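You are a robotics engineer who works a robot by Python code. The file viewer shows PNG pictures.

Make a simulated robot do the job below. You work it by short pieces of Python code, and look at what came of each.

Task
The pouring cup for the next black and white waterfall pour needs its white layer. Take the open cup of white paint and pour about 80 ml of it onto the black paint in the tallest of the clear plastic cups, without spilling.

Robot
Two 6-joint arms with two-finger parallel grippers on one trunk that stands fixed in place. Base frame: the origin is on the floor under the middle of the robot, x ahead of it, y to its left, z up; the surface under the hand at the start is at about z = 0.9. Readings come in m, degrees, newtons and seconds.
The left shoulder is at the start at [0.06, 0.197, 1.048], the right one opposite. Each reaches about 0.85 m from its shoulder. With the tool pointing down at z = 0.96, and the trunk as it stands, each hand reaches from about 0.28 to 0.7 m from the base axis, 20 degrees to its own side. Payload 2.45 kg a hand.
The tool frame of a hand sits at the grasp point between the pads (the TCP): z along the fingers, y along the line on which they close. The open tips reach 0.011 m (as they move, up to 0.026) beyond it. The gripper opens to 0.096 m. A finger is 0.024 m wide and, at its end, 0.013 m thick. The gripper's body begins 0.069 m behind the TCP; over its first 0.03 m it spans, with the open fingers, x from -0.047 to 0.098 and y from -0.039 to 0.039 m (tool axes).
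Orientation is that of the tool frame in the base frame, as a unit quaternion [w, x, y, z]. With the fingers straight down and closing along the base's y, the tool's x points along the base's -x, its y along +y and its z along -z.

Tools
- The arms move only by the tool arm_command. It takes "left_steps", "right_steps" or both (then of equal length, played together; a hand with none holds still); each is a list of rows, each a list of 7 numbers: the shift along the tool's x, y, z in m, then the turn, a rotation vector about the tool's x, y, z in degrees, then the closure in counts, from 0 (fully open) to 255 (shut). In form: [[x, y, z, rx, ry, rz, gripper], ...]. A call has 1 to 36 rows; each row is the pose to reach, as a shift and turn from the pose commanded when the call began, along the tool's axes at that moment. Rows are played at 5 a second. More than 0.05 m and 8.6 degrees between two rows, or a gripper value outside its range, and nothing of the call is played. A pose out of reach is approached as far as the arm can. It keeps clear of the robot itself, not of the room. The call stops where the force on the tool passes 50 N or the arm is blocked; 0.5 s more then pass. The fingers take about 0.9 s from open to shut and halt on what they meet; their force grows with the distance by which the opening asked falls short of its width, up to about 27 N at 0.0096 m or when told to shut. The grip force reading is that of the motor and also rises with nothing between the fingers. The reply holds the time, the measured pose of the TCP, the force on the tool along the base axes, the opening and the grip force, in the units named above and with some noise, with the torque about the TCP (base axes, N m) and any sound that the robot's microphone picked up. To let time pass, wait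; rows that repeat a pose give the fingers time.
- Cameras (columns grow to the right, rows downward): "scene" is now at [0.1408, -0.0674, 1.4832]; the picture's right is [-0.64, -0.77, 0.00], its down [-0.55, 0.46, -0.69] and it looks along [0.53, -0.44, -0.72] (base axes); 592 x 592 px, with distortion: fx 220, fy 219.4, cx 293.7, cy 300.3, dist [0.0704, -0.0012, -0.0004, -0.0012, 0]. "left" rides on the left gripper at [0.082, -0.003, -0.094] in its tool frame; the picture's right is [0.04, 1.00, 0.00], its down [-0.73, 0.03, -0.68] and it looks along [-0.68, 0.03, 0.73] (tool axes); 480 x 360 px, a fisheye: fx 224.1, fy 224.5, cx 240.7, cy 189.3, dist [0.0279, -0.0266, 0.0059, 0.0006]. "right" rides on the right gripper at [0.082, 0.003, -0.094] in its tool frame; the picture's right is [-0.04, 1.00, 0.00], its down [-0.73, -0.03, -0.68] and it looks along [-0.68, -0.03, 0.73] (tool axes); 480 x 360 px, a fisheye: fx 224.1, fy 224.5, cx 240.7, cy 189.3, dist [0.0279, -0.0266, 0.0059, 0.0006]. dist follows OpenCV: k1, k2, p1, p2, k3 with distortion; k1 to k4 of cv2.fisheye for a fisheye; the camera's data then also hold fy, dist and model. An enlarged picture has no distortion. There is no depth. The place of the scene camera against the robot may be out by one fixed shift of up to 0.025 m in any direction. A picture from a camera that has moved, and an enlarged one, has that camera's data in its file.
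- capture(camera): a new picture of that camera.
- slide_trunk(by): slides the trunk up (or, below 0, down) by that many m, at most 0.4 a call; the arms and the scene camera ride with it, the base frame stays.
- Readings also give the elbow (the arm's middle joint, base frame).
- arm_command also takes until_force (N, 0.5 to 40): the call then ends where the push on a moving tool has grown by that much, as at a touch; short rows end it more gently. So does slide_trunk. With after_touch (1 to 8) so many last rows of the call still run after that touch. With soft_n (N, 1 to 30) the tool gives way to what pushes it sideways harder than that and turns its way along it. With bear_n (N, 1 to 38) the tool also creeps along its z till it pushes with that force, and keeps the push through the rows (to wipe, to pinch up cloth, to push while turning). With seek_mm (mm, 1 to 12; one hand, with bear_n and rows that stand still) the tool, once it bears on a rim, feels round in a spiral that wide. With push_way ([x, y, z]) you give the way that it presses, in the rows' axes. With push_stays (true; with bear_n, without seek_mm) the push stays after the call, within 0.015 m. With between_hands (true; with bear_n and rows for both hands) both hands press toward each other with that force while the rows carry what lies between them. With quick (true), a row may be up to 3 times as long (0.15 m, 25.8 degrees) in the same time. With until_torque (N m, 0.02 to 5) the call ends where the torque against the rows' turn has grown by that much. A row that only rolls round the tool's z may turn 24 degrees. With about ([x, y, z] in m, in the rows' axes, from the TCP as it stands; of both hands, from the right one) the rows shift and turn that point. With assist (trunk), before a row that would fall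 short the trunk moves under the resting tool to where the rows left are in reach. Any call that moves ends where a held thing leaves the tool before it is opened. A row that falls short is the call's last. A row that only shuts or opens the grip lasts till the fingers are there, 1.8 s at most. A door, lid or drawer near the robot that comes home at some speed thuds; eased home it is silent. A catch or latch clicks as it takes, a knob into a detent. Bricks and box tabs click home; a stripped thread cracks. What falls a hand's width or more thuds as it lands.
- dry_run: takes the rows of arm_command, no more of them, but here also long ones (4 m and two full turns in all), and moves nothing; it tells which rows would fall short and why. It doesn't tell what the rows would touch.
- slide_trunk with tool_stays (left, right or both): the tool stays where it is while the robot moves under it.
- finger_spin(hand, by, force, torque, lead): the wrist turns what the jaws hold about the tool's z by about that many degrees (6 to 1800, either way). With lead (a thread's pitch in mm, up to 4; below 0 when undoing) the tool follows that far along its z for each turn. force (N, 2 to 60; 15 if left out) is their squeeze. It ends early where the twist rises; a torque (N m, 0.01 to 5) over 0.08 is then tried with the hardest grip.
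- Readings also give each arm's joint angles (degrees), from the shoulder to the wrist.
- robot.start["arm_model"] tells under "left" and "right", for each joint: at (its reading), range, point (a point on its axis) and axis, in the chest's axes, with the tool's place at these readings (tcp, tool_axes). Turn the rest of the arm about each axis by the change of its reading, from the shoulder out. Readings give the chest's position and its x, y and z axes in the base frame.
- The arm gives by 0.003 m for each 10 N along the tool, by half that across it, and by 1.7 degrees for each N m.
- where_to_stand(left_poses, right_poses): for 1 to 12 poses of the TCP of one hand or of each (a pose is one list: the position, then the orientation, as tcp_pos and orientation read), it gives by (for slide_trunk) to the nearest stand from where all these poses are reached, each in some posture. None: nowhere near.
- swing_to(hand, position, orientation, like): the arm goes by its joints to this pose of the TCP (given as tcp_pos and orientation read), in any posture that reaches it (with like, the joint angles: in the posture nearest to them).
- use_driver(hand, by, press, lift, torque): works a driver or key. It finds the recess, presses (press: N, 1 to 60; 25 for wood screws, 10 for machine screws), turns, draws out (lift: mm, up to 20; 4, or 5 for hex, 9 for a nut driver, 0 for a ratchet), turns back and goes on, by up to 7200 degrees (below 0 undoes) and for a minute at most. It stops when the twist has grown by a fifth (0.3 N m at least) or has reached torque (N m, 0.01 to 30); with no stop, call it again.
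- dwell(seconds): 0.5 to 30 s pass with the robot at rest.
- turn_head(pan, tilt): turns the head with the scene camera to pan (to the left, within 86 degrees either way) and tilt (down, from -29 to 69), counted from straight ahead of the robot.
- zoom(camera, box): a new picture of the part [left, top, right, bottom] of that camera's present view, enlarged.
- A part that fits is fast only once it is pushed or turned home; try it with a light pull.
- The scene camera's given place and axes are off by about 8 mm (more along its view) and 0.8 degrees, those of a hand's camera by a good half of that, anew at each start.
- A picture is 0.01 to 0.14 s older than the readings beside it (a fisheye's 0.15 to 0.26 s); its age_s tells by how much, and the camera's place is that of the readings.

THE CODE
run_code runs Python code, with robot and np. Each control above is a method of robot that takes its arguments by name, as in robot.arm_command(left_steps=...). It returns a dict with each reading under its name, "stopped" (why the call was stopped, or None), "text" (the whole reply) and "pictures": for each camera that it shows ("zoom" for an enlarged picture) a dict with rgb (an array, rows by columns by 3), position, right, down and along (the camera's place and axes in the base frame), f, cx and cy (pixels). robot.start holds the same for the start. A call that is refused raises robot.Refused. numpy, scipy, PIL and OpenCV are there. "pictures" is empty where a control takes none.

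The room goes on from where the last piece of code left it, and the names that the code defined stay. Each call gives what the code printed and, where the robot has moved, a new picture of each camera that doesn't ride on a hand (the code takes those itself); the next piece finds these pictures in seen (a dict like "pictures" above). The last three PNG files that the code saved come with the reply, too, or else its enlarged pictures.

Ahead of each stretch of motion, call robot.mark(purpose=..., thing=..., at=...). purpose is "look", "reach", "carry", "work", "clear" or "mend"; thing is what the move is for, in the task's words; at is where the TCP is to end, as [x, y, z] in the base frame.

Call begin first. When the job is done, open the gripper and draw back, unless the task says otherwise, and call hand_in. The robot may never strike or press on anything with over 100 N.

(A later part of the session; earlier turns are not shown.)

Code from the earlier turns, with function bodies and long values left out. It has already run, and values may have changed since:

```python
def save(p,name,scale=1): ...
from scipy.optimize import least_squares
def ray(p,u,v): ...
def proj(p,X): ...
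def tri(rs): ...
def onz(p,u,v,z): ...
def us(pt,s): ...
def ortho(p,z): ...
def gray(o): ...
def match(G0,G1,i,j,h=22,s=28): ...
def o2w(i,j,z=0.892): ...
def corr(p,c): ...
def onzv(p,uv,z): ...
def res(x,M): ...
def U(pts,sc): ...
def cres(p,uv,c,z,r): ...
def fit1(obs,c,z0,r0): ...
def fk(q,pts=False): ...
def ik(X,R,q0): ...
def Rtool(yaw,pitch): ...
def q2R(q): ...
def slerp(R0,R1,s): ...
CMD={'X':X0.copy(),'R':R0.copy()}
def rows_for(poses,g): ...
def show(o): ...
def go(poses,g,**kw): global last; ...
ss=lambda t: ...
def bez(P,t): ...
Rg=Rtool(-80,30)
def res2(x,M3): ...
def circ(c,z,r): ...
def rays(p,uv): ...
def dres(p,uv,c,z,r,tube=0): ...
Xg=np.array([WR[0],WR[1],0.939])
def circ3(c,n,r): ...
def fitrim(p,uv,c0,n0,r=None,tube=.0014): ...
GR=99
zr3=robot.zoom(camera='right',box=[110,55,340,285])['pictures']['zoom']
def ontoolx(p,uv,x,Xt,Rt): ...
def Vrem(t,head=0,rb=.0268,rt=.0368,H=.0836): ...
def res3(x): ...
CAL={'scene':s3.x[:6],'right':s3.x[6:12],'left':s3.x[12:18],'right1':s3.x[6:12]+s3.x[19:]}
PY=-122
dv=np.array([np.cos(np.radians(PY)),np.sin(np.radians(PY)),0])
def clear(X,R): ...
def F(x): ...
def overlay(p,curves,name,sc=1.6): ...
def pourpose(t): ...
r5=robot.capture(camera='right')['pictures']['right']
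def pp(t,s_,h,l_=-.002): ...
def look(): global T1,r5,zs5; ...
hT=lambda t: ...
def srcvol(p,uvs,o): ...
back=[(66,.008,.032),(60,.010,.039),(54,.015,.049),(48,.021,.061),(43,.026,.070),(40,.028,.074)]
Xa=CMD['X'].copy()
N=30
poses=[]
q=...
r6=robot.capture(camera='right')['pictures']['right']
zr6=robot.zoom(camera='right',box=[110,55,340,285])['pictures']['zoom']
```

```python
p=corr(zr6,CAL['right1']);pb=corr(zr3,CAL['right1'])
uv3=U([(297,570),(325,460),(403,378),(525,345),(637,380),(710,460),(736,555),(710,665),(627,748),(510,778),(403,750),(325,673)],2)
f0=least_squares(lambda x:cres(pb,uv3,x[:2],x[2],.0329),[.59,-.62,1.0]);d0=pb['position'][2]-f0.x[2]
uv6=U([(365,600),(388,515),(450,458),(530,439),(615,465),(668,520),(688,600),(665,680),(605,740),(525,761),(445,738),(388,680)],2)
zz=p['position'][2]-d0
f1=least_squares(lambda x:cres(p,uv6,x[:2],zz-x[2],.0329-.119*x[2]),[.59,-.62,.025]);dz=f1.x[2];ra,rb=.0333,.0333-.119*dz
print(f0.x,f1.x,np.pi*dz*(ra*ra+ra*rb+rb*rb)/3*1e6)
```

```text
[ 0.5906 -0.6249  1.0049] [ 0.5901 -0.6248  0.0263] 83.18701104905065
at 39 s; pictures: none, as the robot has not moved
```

```python
Xf=Xg-.13*Rg[:,2]+[0,0,.07];N=11
poses=[(Xg,Rg)]*2+[(bez([Xg,Xg-.10*Rg[:,2],Xf],ss(k/N)),Rg) for k in range(1,N+1)]
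robot.mark(purpose='clear',thing='open cup of white paint',at=Xf.tolist())
o=go(poses,[60,10]+[0]*N)
r7=robot.capture(camera='right')['pictures']['right']; save(r7,'r.png',2)
za=robot.zoom(camera='right',box=[250,90,450,290])['pictures']['zoom']; save(za,'za.png',2)
zb=robot.zoom(camera='left',box=[10,90,120,200])['pictures']['zoom']; save(zb,'zb.png',2)
```

```text
{'stopped': None, 'time': 43.1, 'right_tcp_pos': [0.5686, -0.5185, 1.0735], 'right_orientation': [0.322, 0.664, -0.556, 0.383], 'right_ft_force': [-0.3, 0.0, -0.3], 'right_moment': [0.02, 0.01, -0.04], 'right_width': 0.0958, 'right_grasp_force': 0.0, 'right_joint angles': [9.2, 32.4, 0.0, 83.2, -88.2, 69.5, -69.9], 'chest position': [0.0006, -0.0005, 1.0492]}
err [-0.0005 -0.0031 -0.0005] [-0.0525  0.0908  0.0609]
at 43 s; pictures: scene, r.png, za.png, zb.png
```

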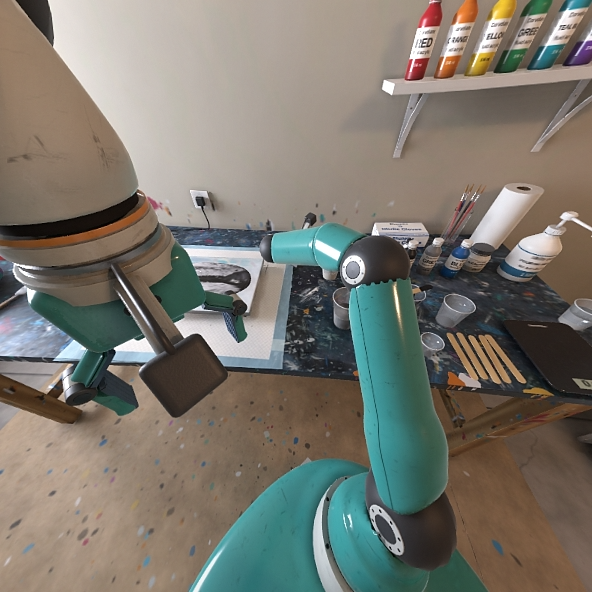

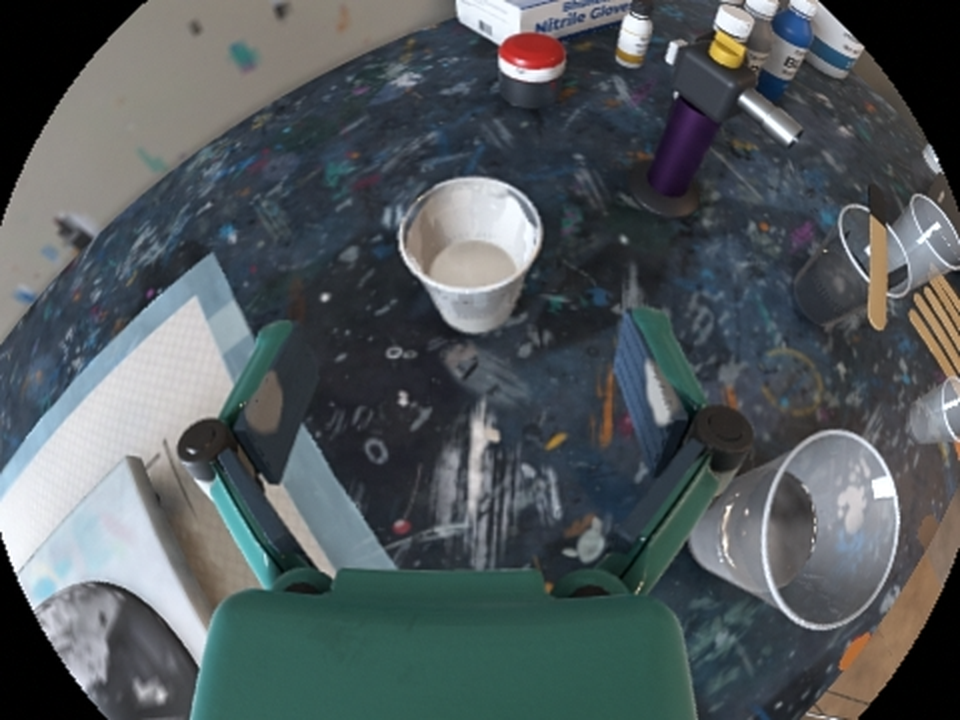

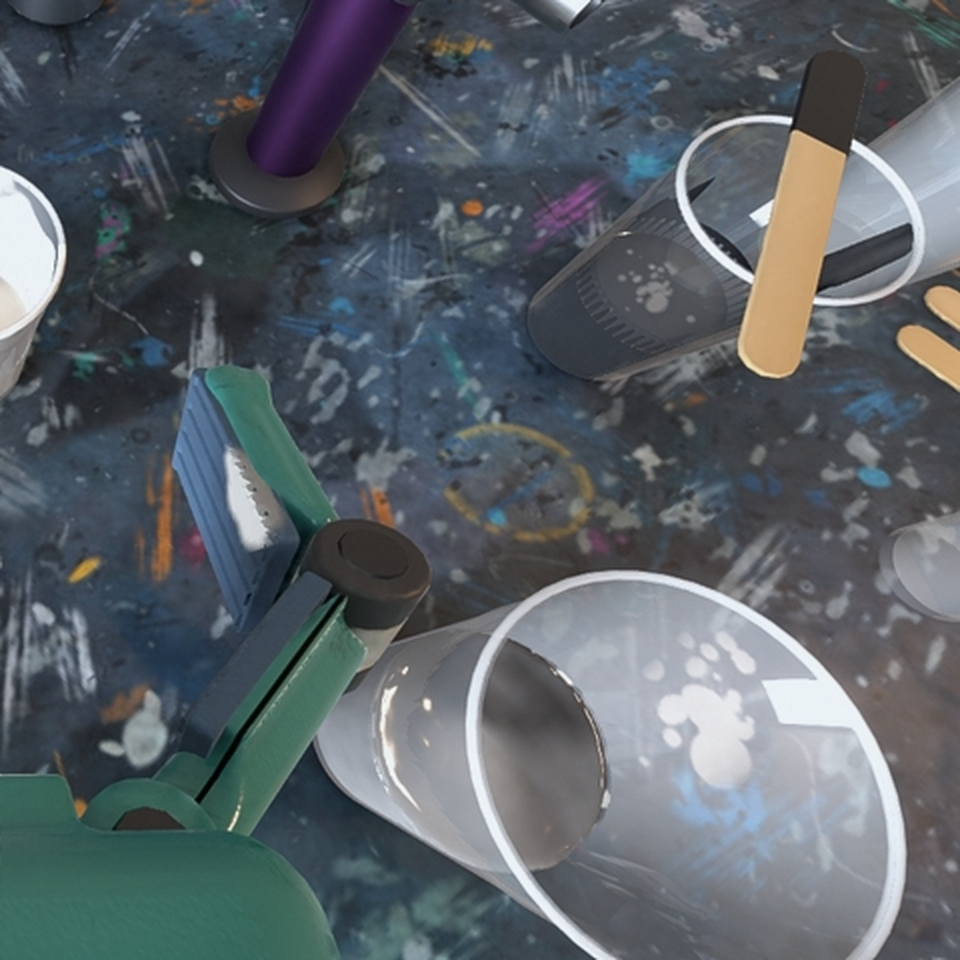

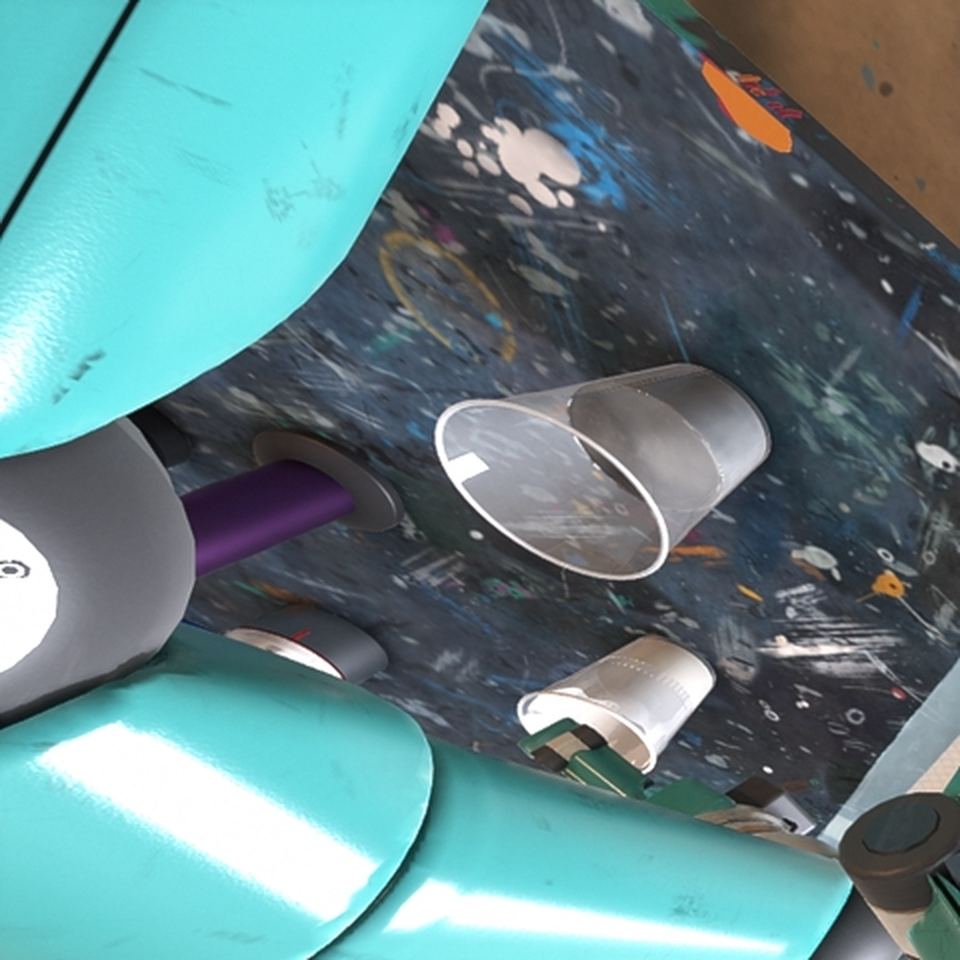

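```python
za=robot.zoom(camera='right',box=[180,75,290,185])['pictures']['zoom']; save(za,'za.png',2)
zb=robot.zoom(camera='scene',box=[305,245,395,335])['pictures']['zoom']; save(zb,'zb.png',1.6)
```

```text
at 43 s; pictures: za.png, zb.png
```

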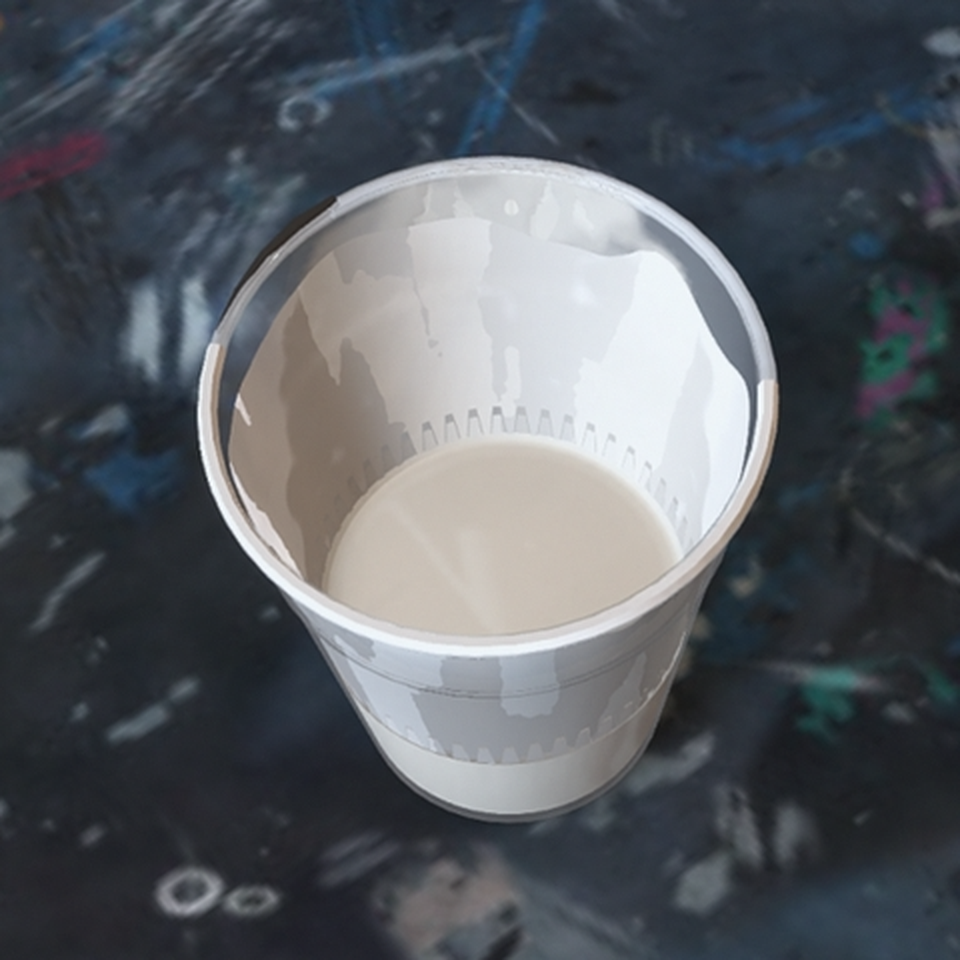

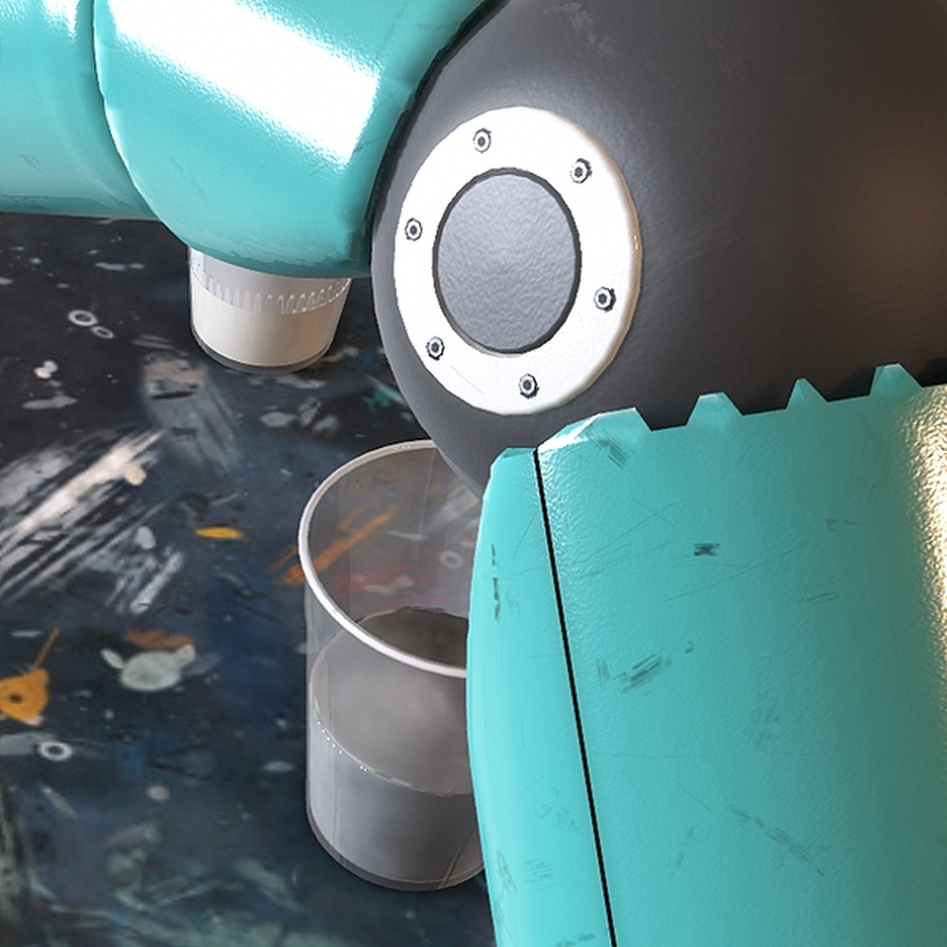

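Request:
hand_in()

```text
Handed in.
```

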